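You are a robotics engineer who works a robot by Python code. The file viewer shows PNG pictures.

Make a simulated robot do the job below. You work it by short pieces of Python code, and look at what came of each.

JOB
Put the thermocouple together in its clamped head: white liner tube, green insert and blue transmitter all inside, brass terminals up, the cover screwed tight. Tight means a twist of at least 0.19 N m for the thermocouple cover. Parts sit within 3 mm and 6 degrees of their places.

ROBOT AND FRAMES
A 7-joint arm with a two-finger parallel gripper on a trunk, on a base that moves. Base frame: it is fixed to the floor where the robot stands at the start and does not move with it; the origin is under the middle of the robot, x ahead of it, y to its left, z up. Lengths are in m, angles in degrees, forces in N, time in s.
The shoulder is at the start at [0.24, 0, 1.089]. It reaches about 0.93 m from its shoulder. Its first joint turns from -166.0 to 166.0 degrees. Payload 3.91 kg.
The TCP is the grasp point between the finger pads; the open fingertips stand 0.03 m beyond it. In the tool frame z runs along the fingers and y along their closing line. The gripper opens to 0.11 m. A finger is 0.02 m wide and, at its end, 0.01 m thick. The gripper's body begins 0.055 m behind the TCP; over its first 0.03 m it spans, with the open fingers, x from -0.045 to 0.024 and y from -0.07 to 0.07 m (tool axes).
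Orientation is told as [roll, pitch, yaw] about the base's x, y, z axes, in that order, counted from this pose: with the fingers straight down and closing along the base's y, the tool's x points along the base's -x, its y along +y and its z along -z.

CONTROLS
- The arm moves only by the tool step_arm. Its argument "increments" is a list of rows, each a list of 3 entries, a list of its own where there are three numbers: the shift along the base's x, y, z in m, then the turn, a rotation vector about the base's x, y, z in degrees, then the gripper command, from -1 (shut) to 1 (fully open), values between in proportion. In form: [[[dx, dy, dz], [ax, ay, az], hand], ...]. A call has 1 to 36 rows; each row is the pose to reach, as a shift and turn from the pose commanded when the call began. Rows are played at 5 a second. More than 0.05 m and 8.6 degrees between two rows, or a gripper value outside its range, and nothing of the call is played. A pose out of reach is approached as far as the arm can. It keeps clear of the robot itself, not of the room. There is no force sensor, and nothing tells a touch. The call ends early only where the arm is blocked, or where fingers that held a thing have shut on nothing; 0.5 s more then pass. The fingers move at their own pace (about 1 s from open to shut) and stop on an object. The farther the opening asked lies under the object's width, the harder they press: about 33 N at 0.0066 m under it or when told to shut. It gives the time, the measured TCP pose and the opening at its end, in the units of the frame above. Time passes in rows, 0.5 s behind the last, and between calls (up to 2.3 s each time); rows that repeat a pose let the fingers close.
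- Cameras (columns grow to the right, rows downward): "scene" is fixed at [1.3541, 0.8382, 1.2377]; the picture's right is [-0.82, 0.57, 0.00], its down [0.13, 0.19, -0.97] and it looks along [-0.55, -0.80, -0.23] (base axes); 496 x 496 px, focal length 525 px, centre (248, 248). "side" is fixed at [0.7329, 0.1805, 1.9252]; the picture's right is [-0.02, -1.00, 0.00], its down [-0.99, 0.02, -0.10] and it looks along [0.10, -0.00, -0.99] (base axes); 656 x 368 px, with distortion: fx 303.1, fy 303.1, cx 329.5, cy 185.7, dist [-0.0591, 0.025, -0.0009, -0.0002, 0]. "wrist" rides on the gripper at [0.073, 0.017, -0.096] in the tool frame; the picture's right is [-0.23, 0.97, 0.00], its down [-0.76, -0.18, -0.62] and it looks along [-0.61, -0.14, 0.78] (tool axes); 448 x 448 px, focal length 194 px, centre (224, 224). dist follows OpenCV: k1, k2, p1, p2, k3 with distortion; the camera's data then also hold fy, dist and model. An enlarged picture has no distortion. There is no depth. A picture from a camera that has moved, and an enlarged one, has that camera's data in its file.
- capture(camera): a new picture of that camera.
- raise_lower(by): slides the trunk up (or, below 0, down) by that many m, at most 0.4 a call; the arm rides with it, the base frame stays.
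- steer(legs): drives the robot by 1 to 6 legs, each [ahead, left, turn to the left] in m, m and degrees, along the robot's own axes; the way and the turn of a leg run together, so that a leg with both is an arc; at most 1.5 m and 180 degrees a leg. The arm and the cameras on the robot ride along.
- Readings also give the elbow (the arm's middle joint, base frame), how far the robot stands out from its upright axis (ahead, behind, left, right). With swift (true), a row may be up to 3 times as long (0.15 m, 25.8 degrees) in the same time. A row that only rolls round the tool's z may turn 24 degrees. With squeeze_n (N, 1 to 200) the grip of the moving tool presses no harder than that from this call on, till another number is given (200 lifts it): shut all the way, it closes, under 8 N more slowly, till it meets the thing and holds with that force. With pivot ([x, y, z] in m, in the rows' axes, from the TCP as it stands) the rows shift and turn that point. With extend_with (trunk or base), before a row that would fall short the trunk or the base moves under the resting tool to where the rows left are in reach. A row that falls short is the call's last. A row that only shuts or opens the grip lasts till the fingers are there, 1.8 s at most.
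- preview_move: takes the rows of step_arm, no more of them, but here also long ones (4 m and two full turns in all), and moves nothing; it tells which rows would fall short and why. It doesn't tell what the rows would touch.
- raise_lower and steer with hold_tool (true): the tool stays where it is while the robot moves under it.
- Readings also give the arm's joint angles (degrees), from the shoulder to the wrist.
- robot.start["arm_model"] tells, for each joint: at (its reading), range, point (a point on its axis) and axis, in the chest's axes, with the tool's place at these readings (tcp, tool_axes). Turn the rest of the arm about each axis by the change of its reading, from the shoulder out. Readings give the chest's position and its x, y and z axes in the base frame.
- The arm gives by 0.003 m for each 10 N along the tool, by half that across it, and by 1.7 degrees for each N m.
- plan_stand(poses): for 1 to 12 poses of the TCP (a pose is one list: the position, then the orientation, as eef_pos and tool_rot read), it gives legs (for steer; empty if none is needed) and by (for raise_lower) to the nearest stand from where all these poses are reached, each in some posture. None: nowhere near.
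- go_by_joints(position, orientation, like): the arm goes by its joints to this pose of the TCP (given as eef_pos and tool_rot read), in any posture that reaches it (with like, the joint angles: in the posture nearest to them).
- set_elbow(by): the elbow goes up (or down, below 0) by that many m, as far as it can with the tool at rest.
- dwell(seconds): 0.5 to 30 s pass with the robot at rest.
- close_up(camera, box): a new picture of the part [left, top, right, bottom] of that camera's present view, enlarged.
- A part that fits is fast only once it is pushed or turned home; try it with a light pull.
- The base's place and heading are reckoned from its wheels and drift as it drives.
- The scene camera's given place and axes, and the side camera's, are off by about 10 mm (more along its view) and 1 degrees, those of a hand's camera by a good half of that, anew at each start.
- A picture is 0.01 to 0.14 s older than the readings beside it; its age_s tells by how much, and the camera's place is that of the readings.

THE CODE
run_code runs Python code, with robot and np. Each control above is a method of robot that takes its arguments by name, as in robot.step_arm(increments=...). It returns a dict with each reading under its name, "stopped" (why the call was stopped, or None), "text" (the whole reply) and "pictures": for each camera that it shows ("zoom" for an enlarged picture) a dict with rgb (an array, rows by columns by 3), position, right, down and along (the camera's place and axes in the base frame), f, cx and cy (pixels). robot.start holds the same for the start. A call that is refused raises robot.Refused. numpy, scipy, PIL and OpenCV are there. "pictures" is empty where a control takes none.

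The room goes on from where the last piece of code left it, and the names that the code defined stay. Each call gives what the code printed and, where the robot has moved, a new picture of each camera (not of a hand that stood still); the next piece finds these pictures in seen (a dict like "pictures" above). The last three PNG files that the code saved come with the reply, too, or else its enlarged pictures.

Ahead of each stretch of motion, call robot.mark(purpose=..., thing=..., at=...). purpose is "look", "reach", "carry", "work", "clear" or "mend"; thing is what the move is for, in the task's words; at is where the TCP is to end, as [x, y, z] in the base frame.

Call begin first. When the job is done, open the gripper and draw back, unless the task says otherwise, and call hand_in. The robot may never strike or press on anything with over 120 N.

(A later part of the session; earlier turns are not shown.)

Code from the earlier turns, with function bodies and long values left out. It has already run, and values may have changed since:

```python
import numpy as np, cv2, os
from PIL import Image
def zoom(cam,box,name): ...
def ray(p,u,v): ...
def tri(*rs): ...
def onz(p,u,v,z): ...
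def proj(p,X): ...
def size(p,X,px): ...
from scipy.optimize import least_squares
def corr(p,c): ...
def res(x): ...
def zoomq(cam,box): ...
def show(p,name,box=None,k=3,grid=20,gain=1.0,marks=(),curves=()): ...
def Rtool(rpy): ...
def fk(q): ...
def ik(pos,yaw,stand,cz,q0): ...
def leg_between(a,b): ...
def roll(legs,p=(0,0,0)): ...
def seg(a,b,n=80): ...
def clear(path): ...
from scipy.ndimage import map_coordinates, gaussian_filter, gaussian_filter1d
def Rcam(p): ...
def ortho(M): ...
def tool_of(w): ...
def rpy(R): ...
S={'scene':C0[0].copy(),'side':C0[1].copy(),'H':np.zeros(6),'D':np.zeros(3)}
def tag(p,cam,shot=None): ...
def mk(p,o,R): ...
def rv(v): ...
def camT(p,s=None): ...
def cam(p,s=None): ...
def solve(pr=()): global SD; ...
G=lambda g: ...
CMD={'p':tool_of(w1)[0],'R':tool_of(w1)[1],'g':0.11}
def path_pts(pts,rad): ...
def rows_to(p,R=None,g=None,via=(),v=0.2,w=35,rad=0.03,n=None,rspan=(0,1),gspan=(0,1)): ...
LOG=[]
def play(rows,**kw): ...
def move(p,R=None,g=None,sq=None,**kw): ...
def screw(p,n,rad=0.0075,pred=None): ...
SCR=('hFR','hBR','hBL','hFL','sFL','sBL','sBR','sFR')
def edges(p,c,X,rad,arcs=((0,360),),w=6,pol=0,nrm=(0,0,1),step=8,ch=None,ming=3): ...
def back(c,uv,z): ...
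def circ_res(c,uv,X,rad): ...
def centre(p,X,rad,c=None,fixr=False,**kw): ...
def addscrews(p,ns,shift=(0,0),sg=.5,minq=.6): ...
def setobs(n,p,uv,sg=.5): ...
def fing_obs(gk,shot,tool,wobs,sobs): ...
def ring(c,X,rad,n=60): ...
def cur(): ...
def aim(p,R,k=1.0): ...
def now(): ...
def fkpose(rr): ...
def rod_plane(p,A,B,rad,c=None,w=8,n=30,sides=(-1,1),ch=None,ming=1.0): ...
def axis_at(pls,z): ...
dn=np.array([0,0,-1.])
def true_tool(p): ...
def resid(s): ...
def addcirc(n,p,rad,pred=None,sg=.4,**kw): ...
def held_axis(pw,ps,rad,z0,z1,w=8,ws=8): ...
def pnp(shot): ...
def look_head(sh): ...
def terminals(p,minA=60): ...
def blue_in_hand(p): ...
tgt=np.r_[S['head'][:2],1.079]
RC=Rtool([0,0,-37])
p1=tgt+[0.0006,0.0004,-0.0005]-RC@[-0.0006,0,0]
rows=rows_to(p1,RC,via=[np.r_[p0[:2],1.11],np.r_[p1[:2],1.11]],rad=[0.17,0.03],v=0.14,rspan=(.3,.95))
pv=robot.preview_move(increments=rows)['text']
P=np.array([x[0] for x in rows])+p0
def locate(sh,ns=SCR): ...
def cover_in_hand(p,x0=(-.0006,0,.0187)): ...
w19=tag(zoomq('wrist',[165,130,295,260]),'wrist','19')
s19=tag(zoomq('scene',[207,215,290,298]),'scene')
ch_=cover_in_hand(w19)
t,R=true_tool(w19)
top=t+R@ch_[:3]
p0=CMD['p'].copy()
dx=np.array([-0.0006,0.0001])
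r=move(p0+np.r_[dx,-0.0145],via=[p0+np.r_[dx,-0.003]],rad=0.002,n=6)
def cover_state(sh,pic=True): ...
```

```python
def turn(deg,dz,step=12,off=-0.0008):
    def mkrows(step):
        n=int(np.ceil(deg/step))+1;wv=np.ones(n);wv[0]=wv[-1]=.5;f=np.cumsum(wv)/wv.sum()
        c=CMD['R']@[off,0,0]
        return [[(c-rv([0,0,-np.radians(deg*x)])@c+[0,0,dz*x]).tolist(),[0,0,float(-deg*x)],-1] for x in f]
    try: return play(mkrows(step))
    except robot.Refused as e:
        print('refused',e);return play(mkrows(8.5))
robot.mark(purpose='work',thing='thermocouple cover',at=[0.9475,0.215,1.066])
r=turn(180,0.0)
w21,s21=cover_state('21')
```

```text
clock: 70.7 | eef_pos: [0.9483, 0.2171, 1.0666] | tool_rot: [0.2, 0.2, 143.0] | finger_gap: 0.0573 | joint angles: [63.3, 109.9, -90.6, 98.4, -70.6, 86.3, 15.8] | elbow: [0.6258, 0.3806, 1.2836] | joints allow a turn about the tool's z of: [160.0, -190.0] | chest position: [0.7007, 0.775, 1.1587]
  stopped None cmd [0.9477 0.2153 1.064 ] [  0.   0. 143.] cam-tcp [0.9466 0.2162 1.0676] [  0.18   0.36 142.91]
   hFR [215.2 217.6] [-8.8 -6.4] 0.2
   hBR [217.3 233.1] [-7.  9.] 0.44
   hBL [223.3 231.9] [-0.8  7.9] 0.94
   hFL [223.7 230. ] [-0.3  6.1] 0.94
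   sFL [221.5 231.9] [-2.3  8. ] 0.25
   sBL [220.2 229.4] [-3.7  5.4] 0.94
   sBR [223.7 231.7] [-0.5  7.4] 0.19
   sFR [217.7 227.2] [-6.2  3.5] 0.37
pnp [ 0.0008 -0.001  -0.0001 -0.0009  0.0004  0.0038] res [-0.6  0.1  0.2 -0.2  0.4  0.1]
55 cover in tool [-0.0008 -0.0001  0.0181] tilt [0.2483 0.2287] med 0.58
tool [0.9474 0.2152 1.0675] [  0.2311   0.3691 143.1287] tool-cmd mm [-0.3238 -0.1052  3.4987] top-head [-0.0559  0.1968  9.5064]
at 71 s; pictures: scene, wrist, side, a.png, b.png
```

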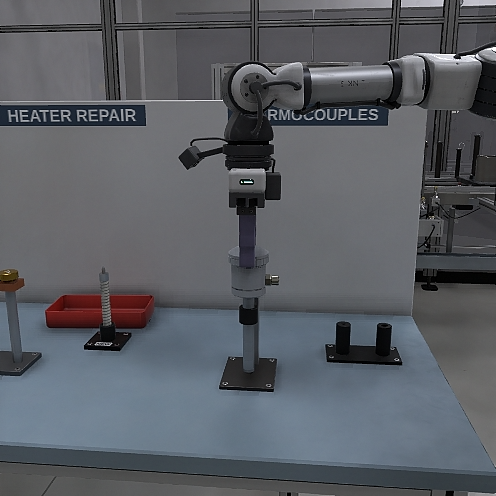

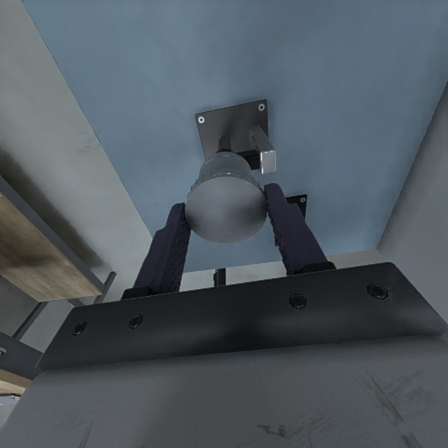

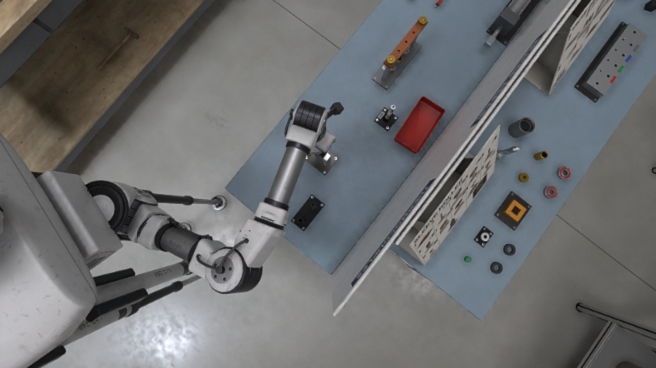

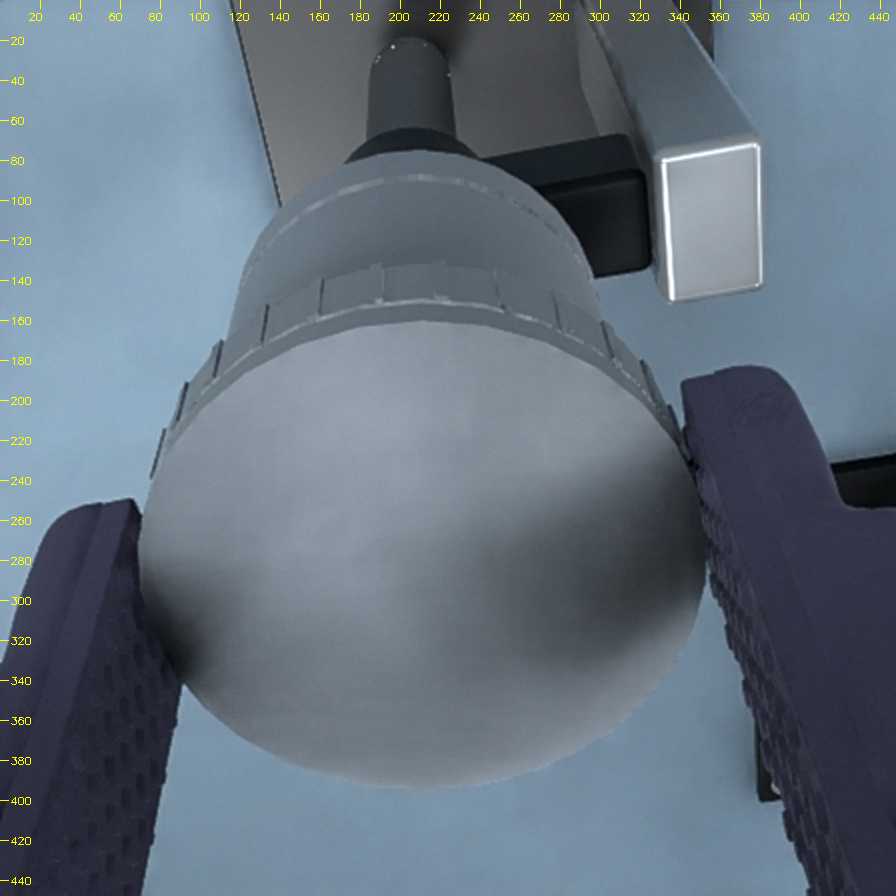

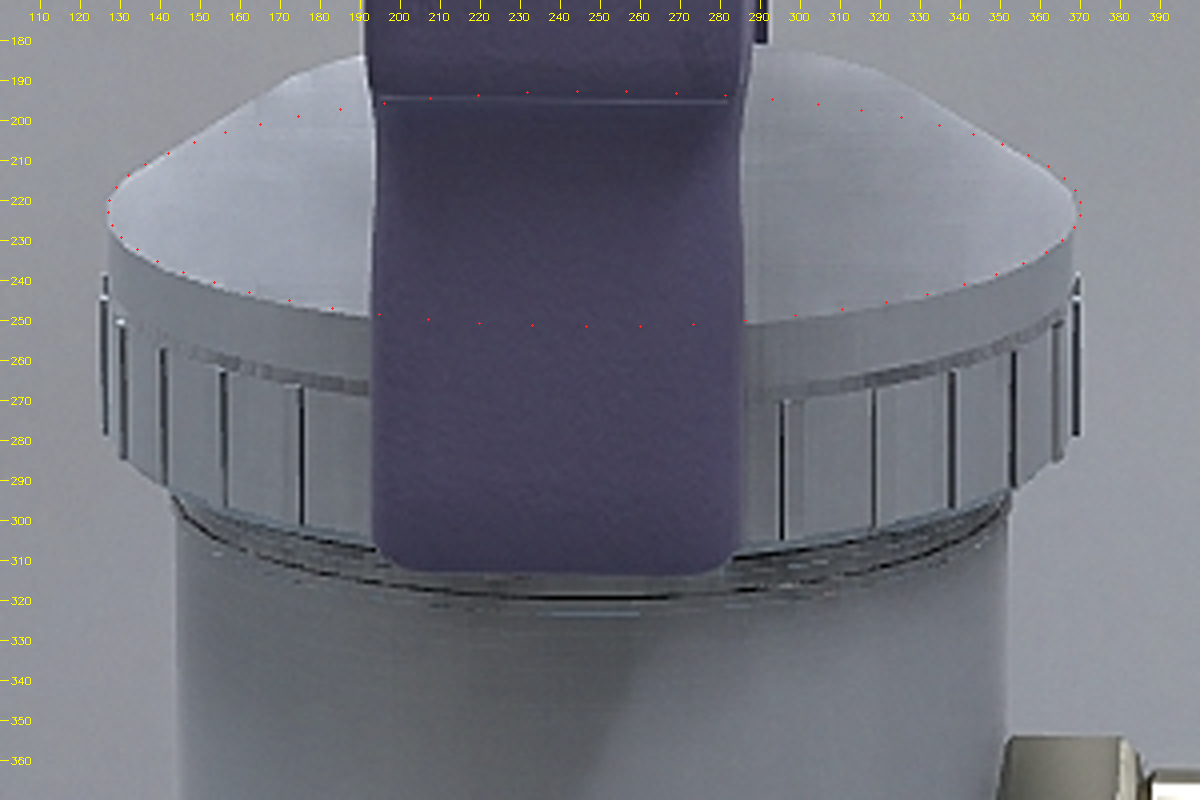

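```python
def turn(deg,dz,step=12,off=-0.0008,**kw):
    n=int(np.ceil(deg/step))+1;wv=np.ones(n);wv[0]=wv[-1]=.5;f=np.cumsum(wv)/wv.sum()
    c=CMD['R']@[off,0,0]
    return play([[(c-rv([0,0,-np.radians(deg*x)])@c+[0,0,dz*min(1,3*x)]).tolist(),[0,0,float(-deg*x)],-1] for x in f],**kw)
robot.mark(purpose='work',thing='thermocouple cover',at=[0.9468,0.216,1.066])
r=turn(148,0.001,squeeze_n=13)
w22,s22=cover_state('22')
```

```text
clock: 73.8 | eef_pos: [0.9465, 0.216, 1.066] | tool_rot: [0.0, -0.2, -5.3] | finger_gap: 0.0576 | joint angles: [63.5, 111.6, -92.1, 98.5, -68.9, 84.7, 163.4] | elbow: [0.6239, 0.3848, 1.2907] | joints allow a turn about the tool's z of: [10.0, -340.0] | chest position: [0.7007, 0.7741, 1.1592]
  stopped None cmd [0.9463 0.2158 1.065 ] [ 0.  0. -5.] cam-tcp [0.9472 0.2159 1.0672] [-0.02 -0.27 -5.3 ]
   hFR [227.1 231.1] [3.3 6.8] 0.95
   hBR [227.9 230.7] [3.8 6.5] 0.95
   hBL [224.8 227.6] [0.5 3.8] 0.45
   hFL [230.4 222.1] [ 6.3 -2.1] 0.1
pnp [-0.0012 -0.0002 -0.0008 -0.0005  0.0012  0.0013] res [-0.2 -0.3  0.1  0.2]
58 cover in tool [-0.0009 -0.0001  0.0179] tilt [-0.1456  0.4101] med 0.36
tool [0.946  0.2156 1.0664] [-0.0611 -0.2    -5.2204] tool-cmd mm [-0.2964 -0.1968  1.4381] top-head [-0.013   0.0756  8.644 ]
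at 74 s; pictures: scene, wrist, side, a.png, b.png
```

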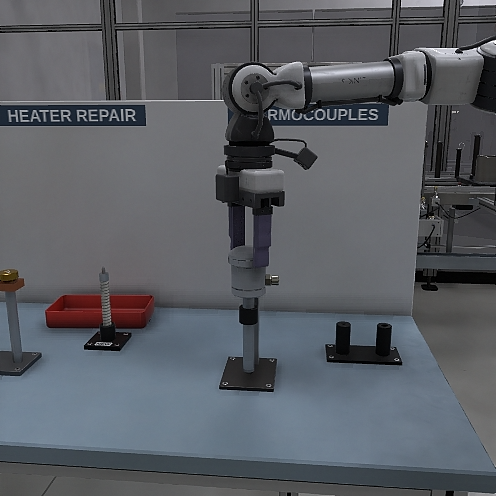

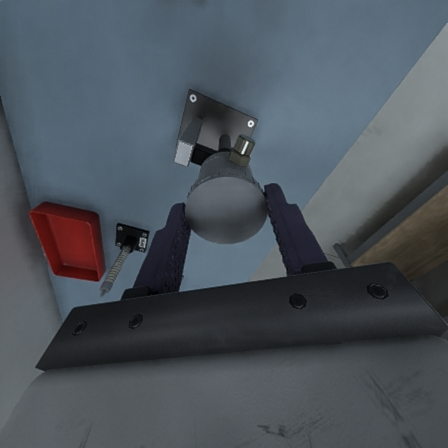

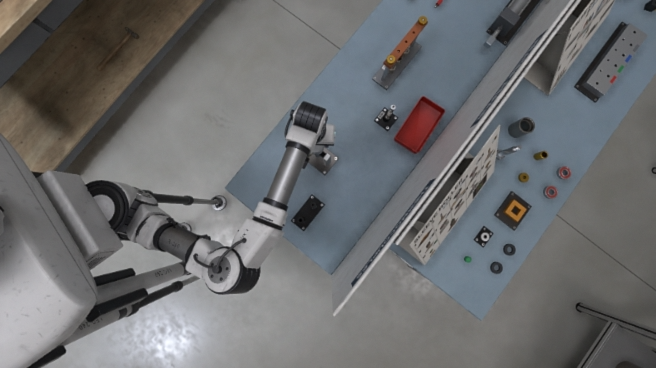

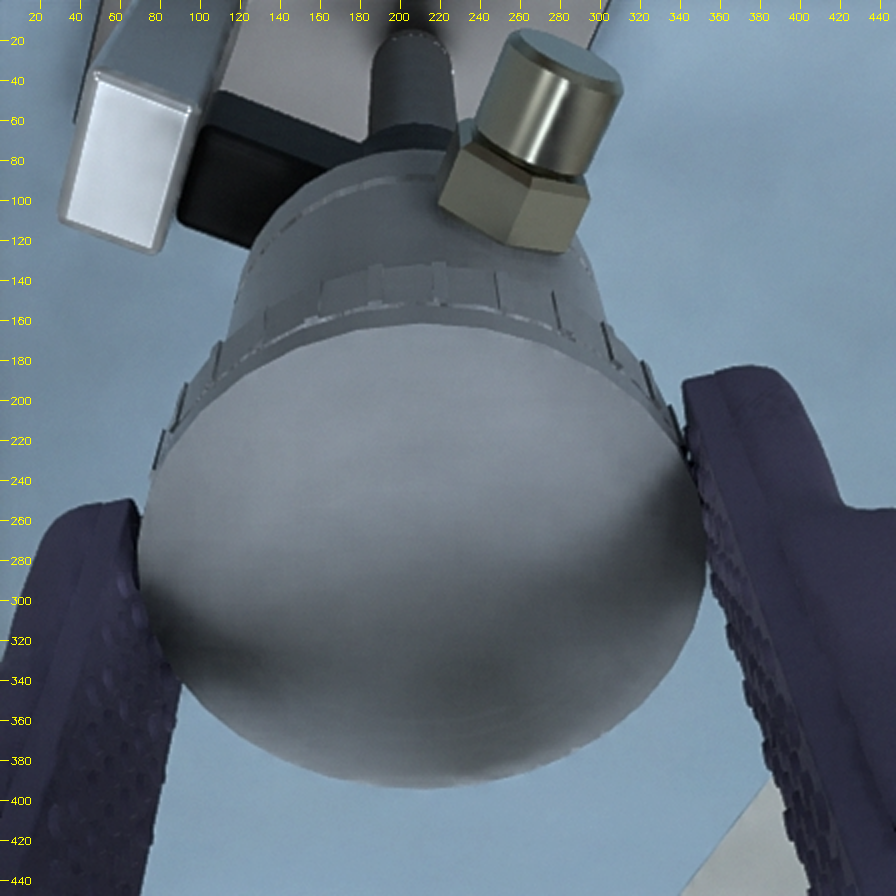

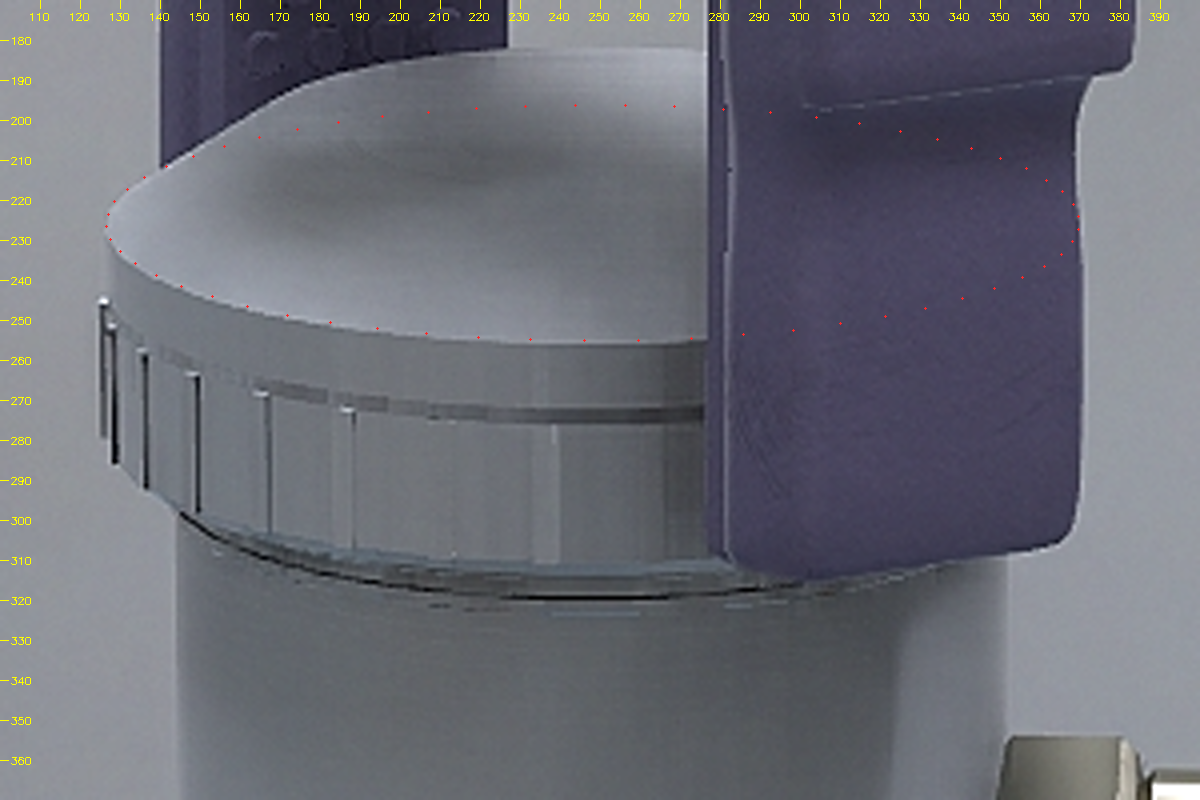

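```python
def rewind(deg,p,step=21):
    n=int(np.ceil(deg/step))+1;wv=np.ones(n);wv[0]=wv[-1]=.5;f=np.cumsum(wv)/wv.sum();d=np.array(p)-CMD['p']
    rows=[[[0,0,0.001],[0,0,0],G(.068)]]*2+[[(d*x+np.array([0,0,.001])*(1-x)).tolist(),[0,0,float(deg*x)],G(.068)] for x in f]
    rows[0]=[[0,0,0],[0,0,0],G(.068)];del rows[1]
    rows.append([rows[-1][0],rows[-1][1],-1]);return rows
robot.mark(purpose='work',thing='thermocouple cover',at=[0.9469,0.2154,1.065])
rows=rewind(324,[0.9472,0.2156,1.0657]);pv=robot.preview_move(increments=rows)['text'];print(len(rows),pv);assert 'every row' in pv
r=play(rows[:-1])
s23o=tag(zoomq('scene',[207,215,290,298]),'scene')
r=play([[[0,0,0],[0,0,0],-1]],squeeze_n=13)
w23=tag(zoomq('wrist',[165,130,295,260]),'wrist');c23=cover_in_hand(w23,(0,0,.018))
r=turn(180,-0.0013,off=float(np.clip(c23[0],-.001,.001)))
ch_=c23
w24,s24=cover_state('24')
Image.fromarray(np.vstack([show(w,None,[60,110,360,250],k=3,gain=1.6) for w in(w23,w24)])).save('a.png')
show(s23o,'c',[100,170,400,370],k=3,gain=1.5,grid=10)
```

```text
19 every row is in reach
clock: 78.0 | eef_pos: [0.9472, 0.2169, 1.0652] | tool_rot: [0.3, -0.1, -40.9] | finger_gap: 0.0684 | joint angles: [61.9, 95.0, -78.2, 98.3, -83.0, 100.7, -157.2] | elbow: [0.6209, 0.3579, 1.1963] | joints allow a turn about the tool's z of: [330.0, -10.0] | chest position: [0.7005, 0.7743, 1.1593]
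  stopped None cmd [0.9472 0.2156 1.0657] [  0.   0. -41.] cam-tcp [0.9477 0.2166 1.0663] [  0.19  -0.13 -40.7 ]
clock: 79.2 | eef_pos: [0.947, 0.2168, 1.0652] | tool_rot: [0.0, -0.1, -41.2] | finger_gap: 0.0568 | joint angles: [61.9, 95.2, -78.3, 98.5, -83.2, 100.7, -156.7] | elbow: [0.6177, 0.3608, 1.2002] | joints allow a turn about the tool's z of: [330.0, -10.0] | chest position: [0.7005, 0.7743, 1.1593]
  stopped None cmd [0.9472 0.2156 1.0657] [  0.   0. -41.] cam-tcp [0.9467 0.2158 1.0663] [ -0.19  -0.18 -41.24]
57 cover in tool [ 0.0003 -0.      0.0166] tilt [-0.2414  0.5848] med 0.59
clock: 82.8 | eef_pos: [0.9468, 0.2171, 1.063] | tool_rot: [-0.2, 0.2, 138.6] | finger_gap: 0.0564 | joint angles: [63.6, 108.9, -89.9, 98.7, -71.3, 87.0, 20.4] | elbow: [0.622, 0.3772, 1.2761] | joints allow a turn about the tool's z of: [150.0, -190.0] | chest position: [0.702, 0.7756, 1.1579]
  stopped None cmd [0.9468 0.2159 1.0644] [  0.   0. 139.] cam-tcp [0.9465 0.2173 1.064 ] [ -0.02   0.31 138.64]
   hFR [230.8 198.8] [  6.6 -25.1] 0.22
   hBR [259.  220.4] [35.  -3.8] 0.43
   hBL [220.3 231.6] [-3.5  7.3] 0.93
   hFL [221.3 229.4] [-2.5  5.3] 0.94
   sFL [219.4 228.3] [-4.6  4. ] 0.51
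   sBL [218.5 229. ] [-5.6  5.1] 0.94
   sBR [220.9 225. ] [-3.2  0.8] -0.05
   sFR [217.5 221.7] [-6.7 -2.6] 0.08
pnp [ 0.0001 -0.0012  0.0001 -0.0012  0.0002  0.0036] res [-0.1  0.  -0.  -0.   0.3 -0.1]
58 cover in tool [ 0.0003 -0.0001  0.0167] tilt [0.043  0.4205] med 0.59
tool [0.9466 0.216  1.0641] [  0.0386   0.3494 138.8484] tool-cmd mm [-0.2288  0.1112 -0.2788] top-head [-0.0205  0.474   7.5094]
at 83 s; pictures: scene, wrist, side, b.png, a.png, c.png
```

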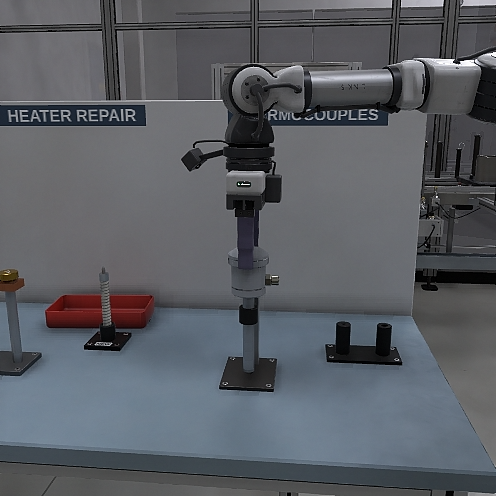

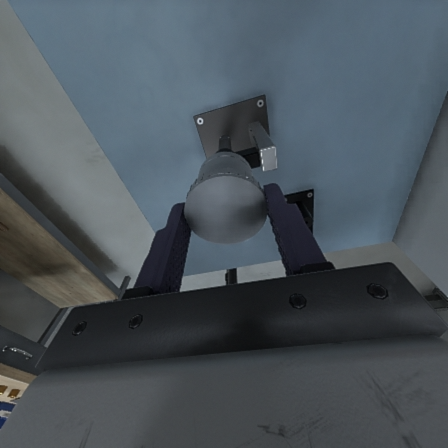

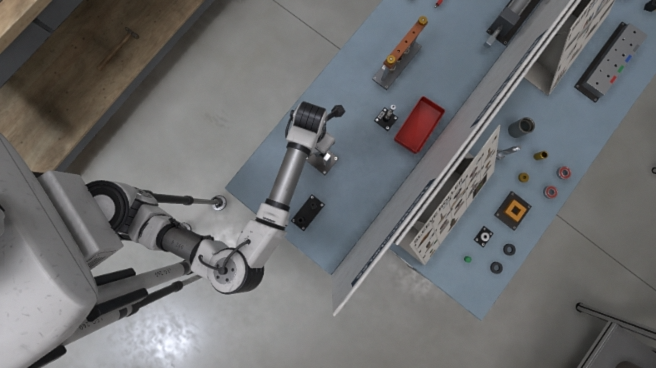

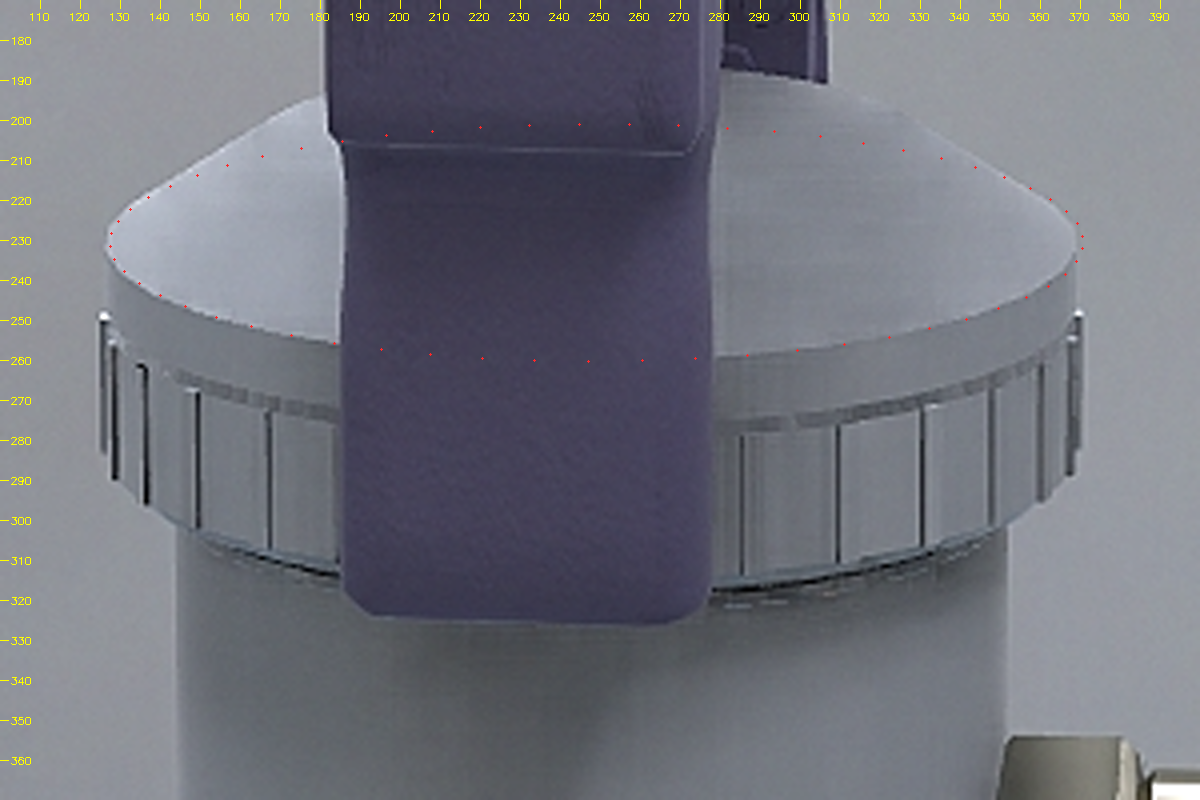

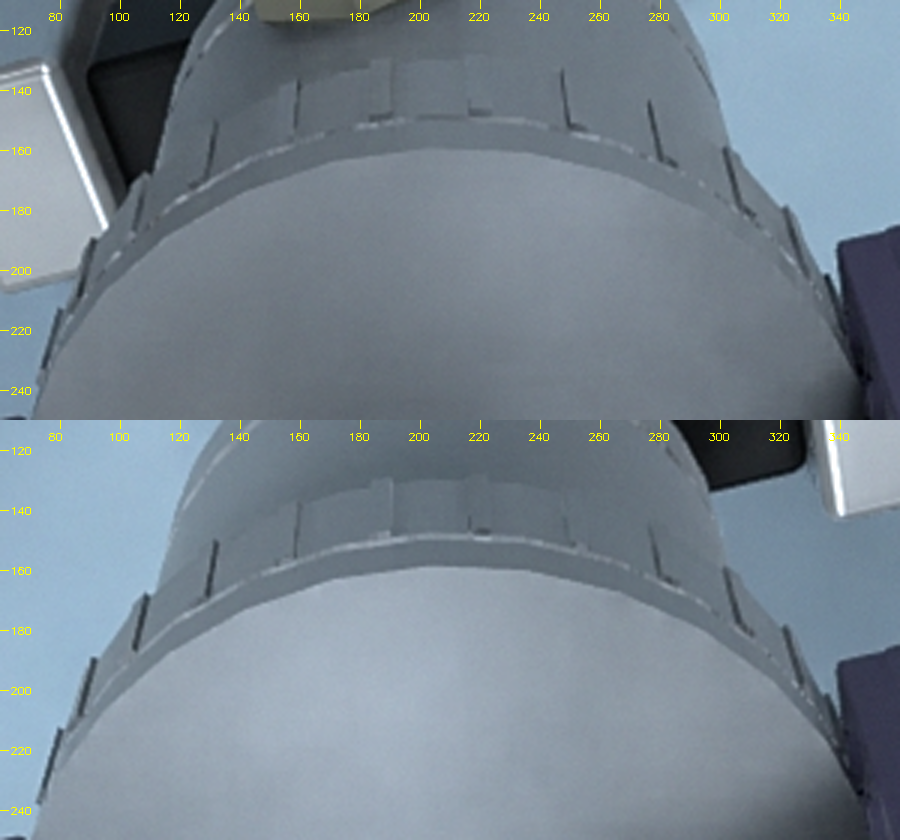

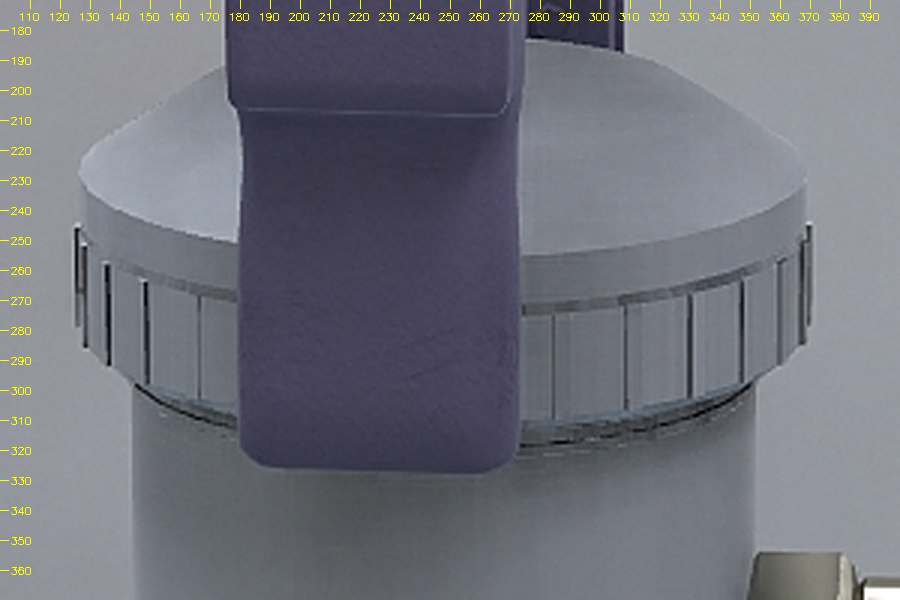

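```python
robot.mark(purpose='work',thing='thermocouple cover',at=[0.9469,0.2154,1.0635])
r=turn(143,-0.001,off=0.0003)
w25,s25=cover_state('25')
Image.fromarray(np.vstack([show(w,None,[60,110,360,250],k=3,gain=1.6) for w in(w24,w25)])).save('a.png')
```

```text
clock: 85.7 | eef_pos: [0.9475, 0.2164, 1.0625] | tool_rot: [-0.1, 0.2, -4.4] | finger_gap: 0.0564 | joint angles: [63.1, 112.6, -93.5, 98.4, -68.1, 83.6, 162.1] | elbow: [0.625, 0.3806, 1.2941] | joints allow a turn about the tool's z of: [10.0, -330.0] | chest position: [0.7009, 0.776, 1.159]
  stopped None cmd [0.9473 0.2157 1.0634] [ 0.  0. -4.] cam-tcp [0.9466 0.2167 1.0627] [-0.02  0.07 -4.3 ]
   hFR [229.2 220.3] [ 5.4 -3.7] 0.95
   hBR [230.5 218.9] [ 6.2 -5.3] 0.95
   hBL [227.1 215. ] [ 3.2 -8.8] 0.47
   hFL [234.1 232.4] [10.3  8.3] 0.16
pnp [ 0.0004 -0.0012  0.0005 -0.0013 -0.0003  0.0024] res [ 0.2 -0.2 -0.3  0.2]
59 cover in tool [ 0.0001 -0.0001  0.0169] tilt [-0.1256 -0.0171] med 0.37
tool [0.947  0.2155 1.0632] [-0.0948  0.0533 -4.1605] tool-cmd mm [-0.389  -0.2209 -0.2033] top-head [-0.0969  0.0202  6.4235]
at 86 s; pictures: scene, wrist, side, b.png, a.png
```

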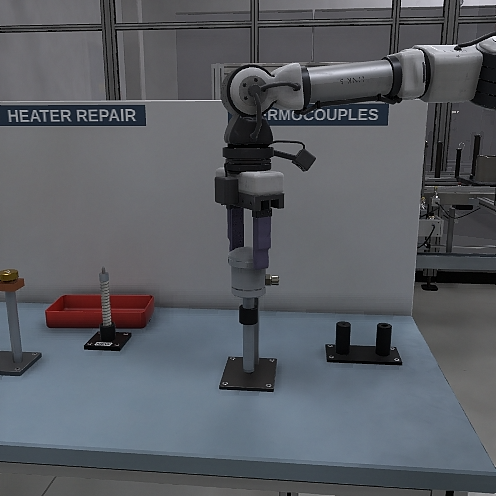

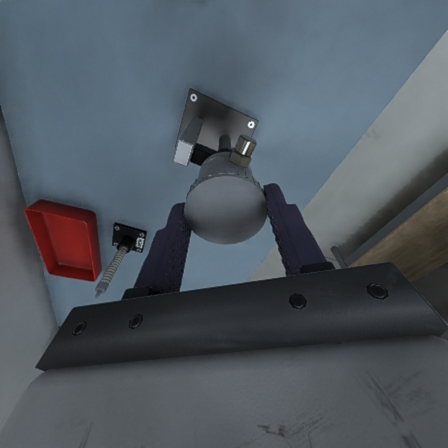

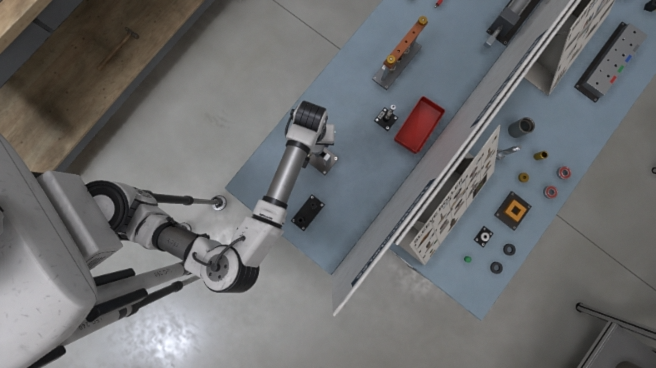

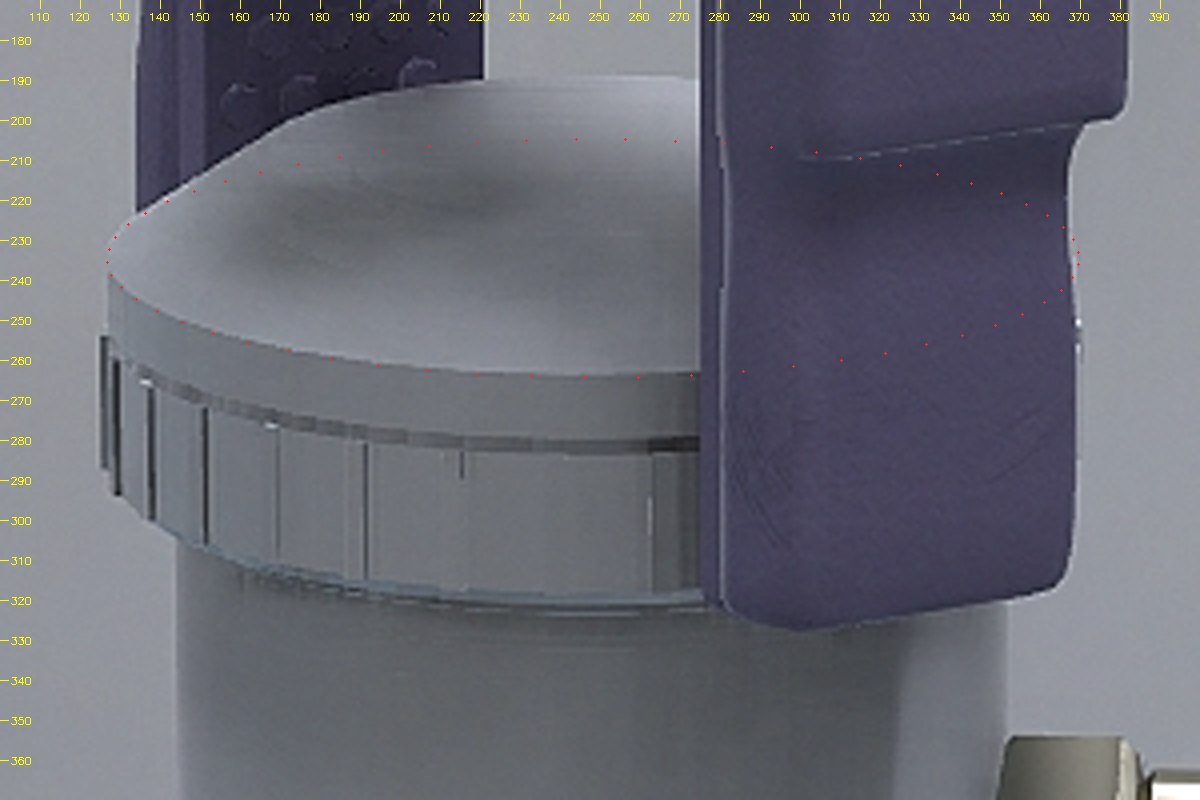

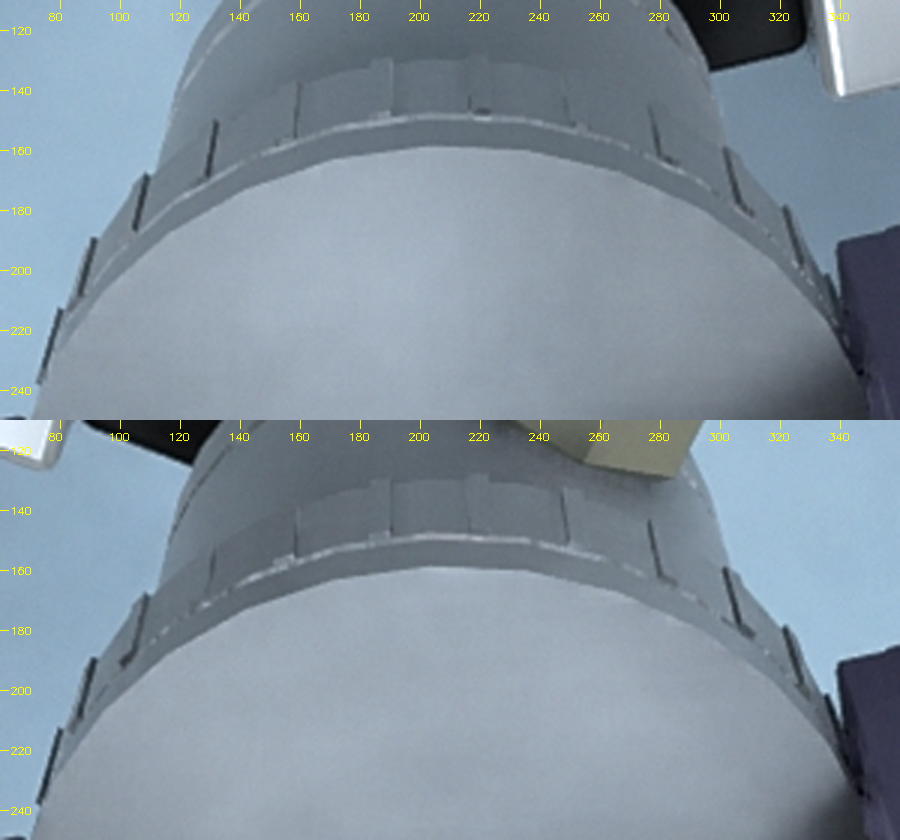

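```python
robot.mark(purpose='work',thing='thermocouple cover',at=[0.9469,0.2154,1.063])
rows=rewind(324,[0.9472,0.2156,1.0634]);pv=robot.preview_move(increments=rows)['text'];assert 'every row' in pv
r=play(rows[:-1]);r=play([[[0,0,0],[0,0,0],-1]],squeeze_n=13)
w26=tag(zoomq('wrist',[165,130,295,260]),'wrist');ch_=cover_in_hand(w26,(0,0,.017))
OFF=float(np.clip(ch_[0],-.001,.001))
r=turn(90,-0.0007,off=OFF,step=10)
w27,s27=cover_state('27')
Image.fromarray(np.vstack([show(w,None,[60,110,360,250],k=3,gain=1.6) for w in(w26,w27)])).save('a.png')
```

```text
clock: 90.1 | eef_pos: [0.9467, 0.2167, 1.0632] | tool_rot: [0.2, -0.1, -39.9] | finger_gap: 0.0676 | joint angles: [62.0, 95.2, -78.4, 98.4, -82.9, 100.5, -158.2] | elbow: [0.6212, 0.3583, 1.1971] | joints allow a turn about the tool's z of: [340.0, -10.0] | chest position: [0.701, 0.7753, 1.1585]
  stopped None cmd [0.9472 0.2156 1.0634] [  0.   0. -40.] cam-tcp [0.946  0.2151 1.0641] [  0.12  -0.12 -39.83]
clock: 91.2 | eef_pos: [0.9471, 0.217, 1.0631] | tool_rot: [0.2, -0.1, -40.4] | finger_gap: 0.0574 | joint angles: [62.0, 95.2, -78.4, 98.4, -82.9, 100.5, -157.8] | elbow: [0.6227, 0.3582, 1.1976] | joints allow a turn about the tool's z of: [340.0, -10.0] | chest position: [0.701, 0.7753, 1.1585]
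  stopped None cmd [0.9472 0.2156 1.0634] [  0.   0. -40.] cam-tcp [0.9478 0.2151 1.0643] [  0.27  -0.17 -40.16]
54 cover in tool [-0.0005 -0.      0.0174] tilt [0.2006 0.2485] med 0.54
clock: 93.6 | eef_pos: [0.9468, 0.2164, 1.0632] | tool_rot: [0.2, 0.1, -130.3] | finger_gap: 0.0576 | joint angles: [62.8, 99.5, -82.1, 98.5, -79.3, 96.0, -68.3] | elbow: [0.6207, 0.3628, 1.2232] | joints allow a turn about the tool's z of: [250.0, -100.0] | chest position: [0.7011, 0.7753, 1.1585]
  stopped None cmd [0.9479 0.2157 1.0627] [   0.    0. -130.] cam-tcp [0.9465 0.2169 1.0636] [   0.2     0.21 -130.35]
   hFR [218.  220.8] [-5.8 -3.3] 0.95
   hBR [243.7 222.3] [19.9 -1.5] 0.31
   hBL [219.5 222.5] [-4.5 -1.5] 0.74
   hFL [219.  221.8] [-4.8 -2.3] 0.94
   sFL [217.8 221.2] [-6.1 -3.1] 0.89
   sBL [221.1 233.2] [-3.1  9.4] 0.47
   sBR [238.  217.1] [13.9 -6.7] 0.11
   sFR [216.9 220.7] [-6.9 -3.5] 0.93
pnp [ 0.0005 -0.0012  0.     -0.0011  0.0007  0.0036] res [ 0.6  0.1 -0.5 -0.3  0.1  0.4 -0.1 -0.1]
58 cover in tool [-0.0004 -0.0001  0.0174] tilt [0.1847 0.0119] med 0.4
tool [0.9469 0.2157 1.0636] [   0.2112    0.1358 -130.145 ] tool-cmd mm [-0.9322  0.0732  0.9046] top-head [-0.2535  0.048   6.312 ]
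at 94 s; pictures: scene, wrist, side, b.png, a.png
```

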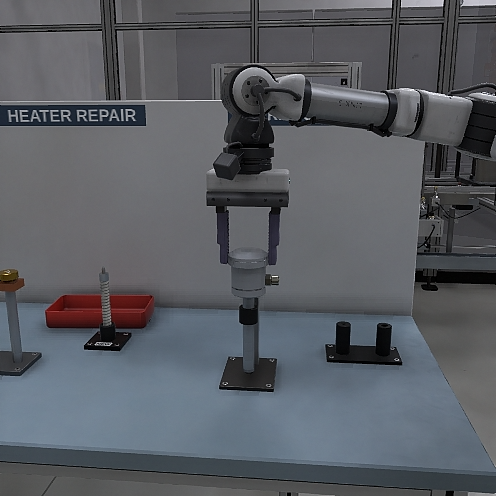

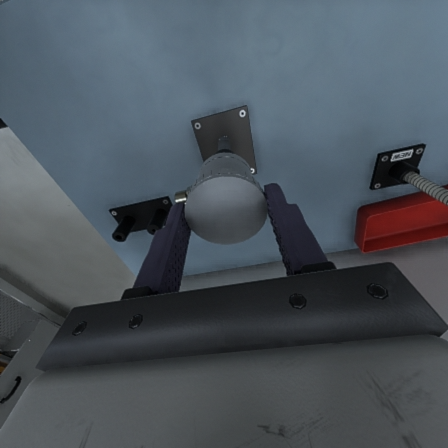

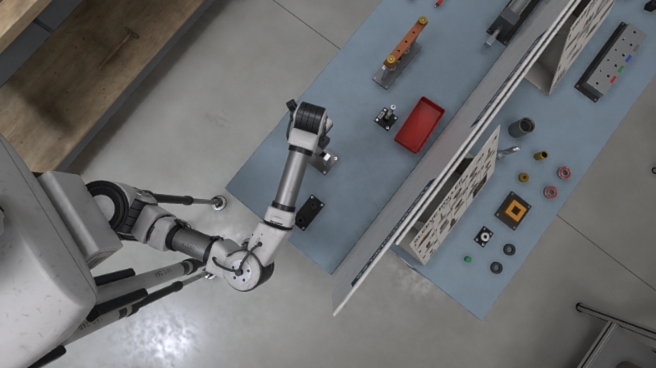

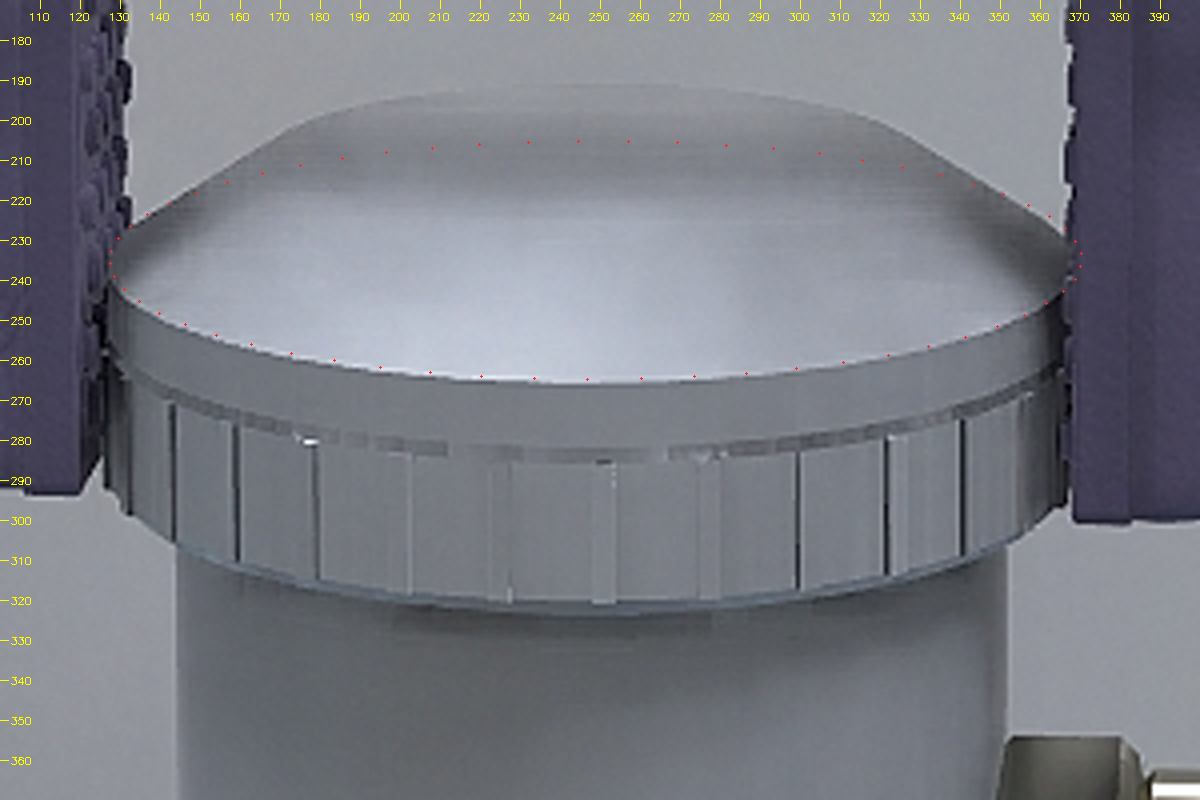

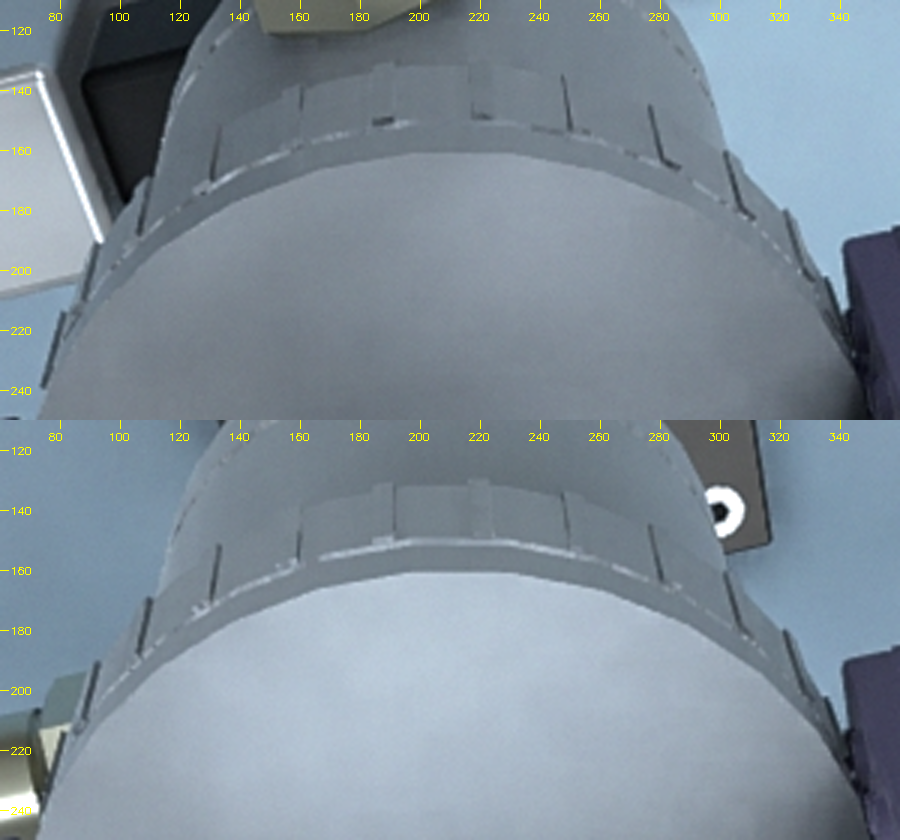

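```python
def cover_h(s,us):
    g=gaussian_filter(s['rgb'].astype(float).mean(2),(.7,2));out=[]
    for u in us:
        rg=ring(cam(s),S['head']+[0,0,.005],.029,721);f=rg[rg[:,1]>rg[:,1].mean()];v0=f[np.abs(f[:,0]-u).argmin(),1]
        vs=np.arange(v0-12,v0+10,.1);d=-np.gradient(map_coordinates(g,[vs-.5,0*vs+u-.5],order=3));out.append(5-(vs[d.argmax()]-v0)/4.22)
    return np.round(out,2)
print(cover_h(s25,[170,200,230,260]),cover_h(s27,[170,200,230,260,300,330]))
robot.mark(purpose='work',thing='thermocouple cover',at=[0.9469,0.2154,1.0625])
r=turn(114,-0.0006,off=OFF,step=10)
w28,s28=cover_state('28');print(cover_h(s28,[170,200,230,260,300,330]))
Image.fromarray(np.vstack([show(w,None,[60,110,360,250],k=3,gain=1.6) for w in(w27,w28)])).save('a.png')
```

```text
[6.61 6.66 6.68 2.75] [6.11 6.18 6.18 6.11 6.11 6.09]
clock: 96.5 | eef_pos: [0.9474, 0.2161, 1.0626] | tool_rot: [0.3, 0.1, 115.9] | finger_gap: 0.0576 | joint angles: [63.2, 107.7, -89.2, 98.4, -72.6, 88.2, 43.5] | elbow: [0.6226, 0.3734, 1.2663] | joints allow a turn about the tool's z of: [130.0, -210.0] | chest position: [0.7011, 0.7755, 1.1585]
  stopped None cmd [0.9478 0.2149 1.0621] [  0.   0. 116.] cam-tcp [0.9479 0.2162 1.0622] [  0.25   0.11 115.94]
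   hFR [225.9 241.6] [ 2.  17.5] 0.41
   hBR [221.  227.1] [-3.1  3. ] 0.72
   hBL [220.4 228.3] [-3.4  4.3] 0.94
   hFL [221.8 226.8] [-2.4  2.5] 0.94
   sFL [219.8 226.6] [-4.   2.8] 0.97
   sBL [219.3 227.4] [-4.5  3.1] 0.95
   sBR [219.6 226. ] [-4.3  2.2] 0.94
   sFR [219.7 225.9] [-3.9  2. ] 0.97
pnp [-0.0005 -0.0007  0.0003 -0.0008 -0.0001  0.0011] res [ 0.1 -0.3 -0.1  0.5  0.2 -0.4 -0.  -0.  -0.2  0.2  0.  -0. ]
58 cover in tool [-0.0004 -0.0001  0.0173] tilt [0.2257 0.2452] med 0.44
tool [0.9473 0.2155 1.0625] [  0.2697   0.1528 115.998 ] tool-cmd mm [-0.4458  0.6348  0.3871] top-head [0.2351 0.4131 5.2437]
[2.75 6.71 5.52 5.55 5.55 5.5 ]
at 96 s; pictures: scene, wrist, side, b.png, a.png
```

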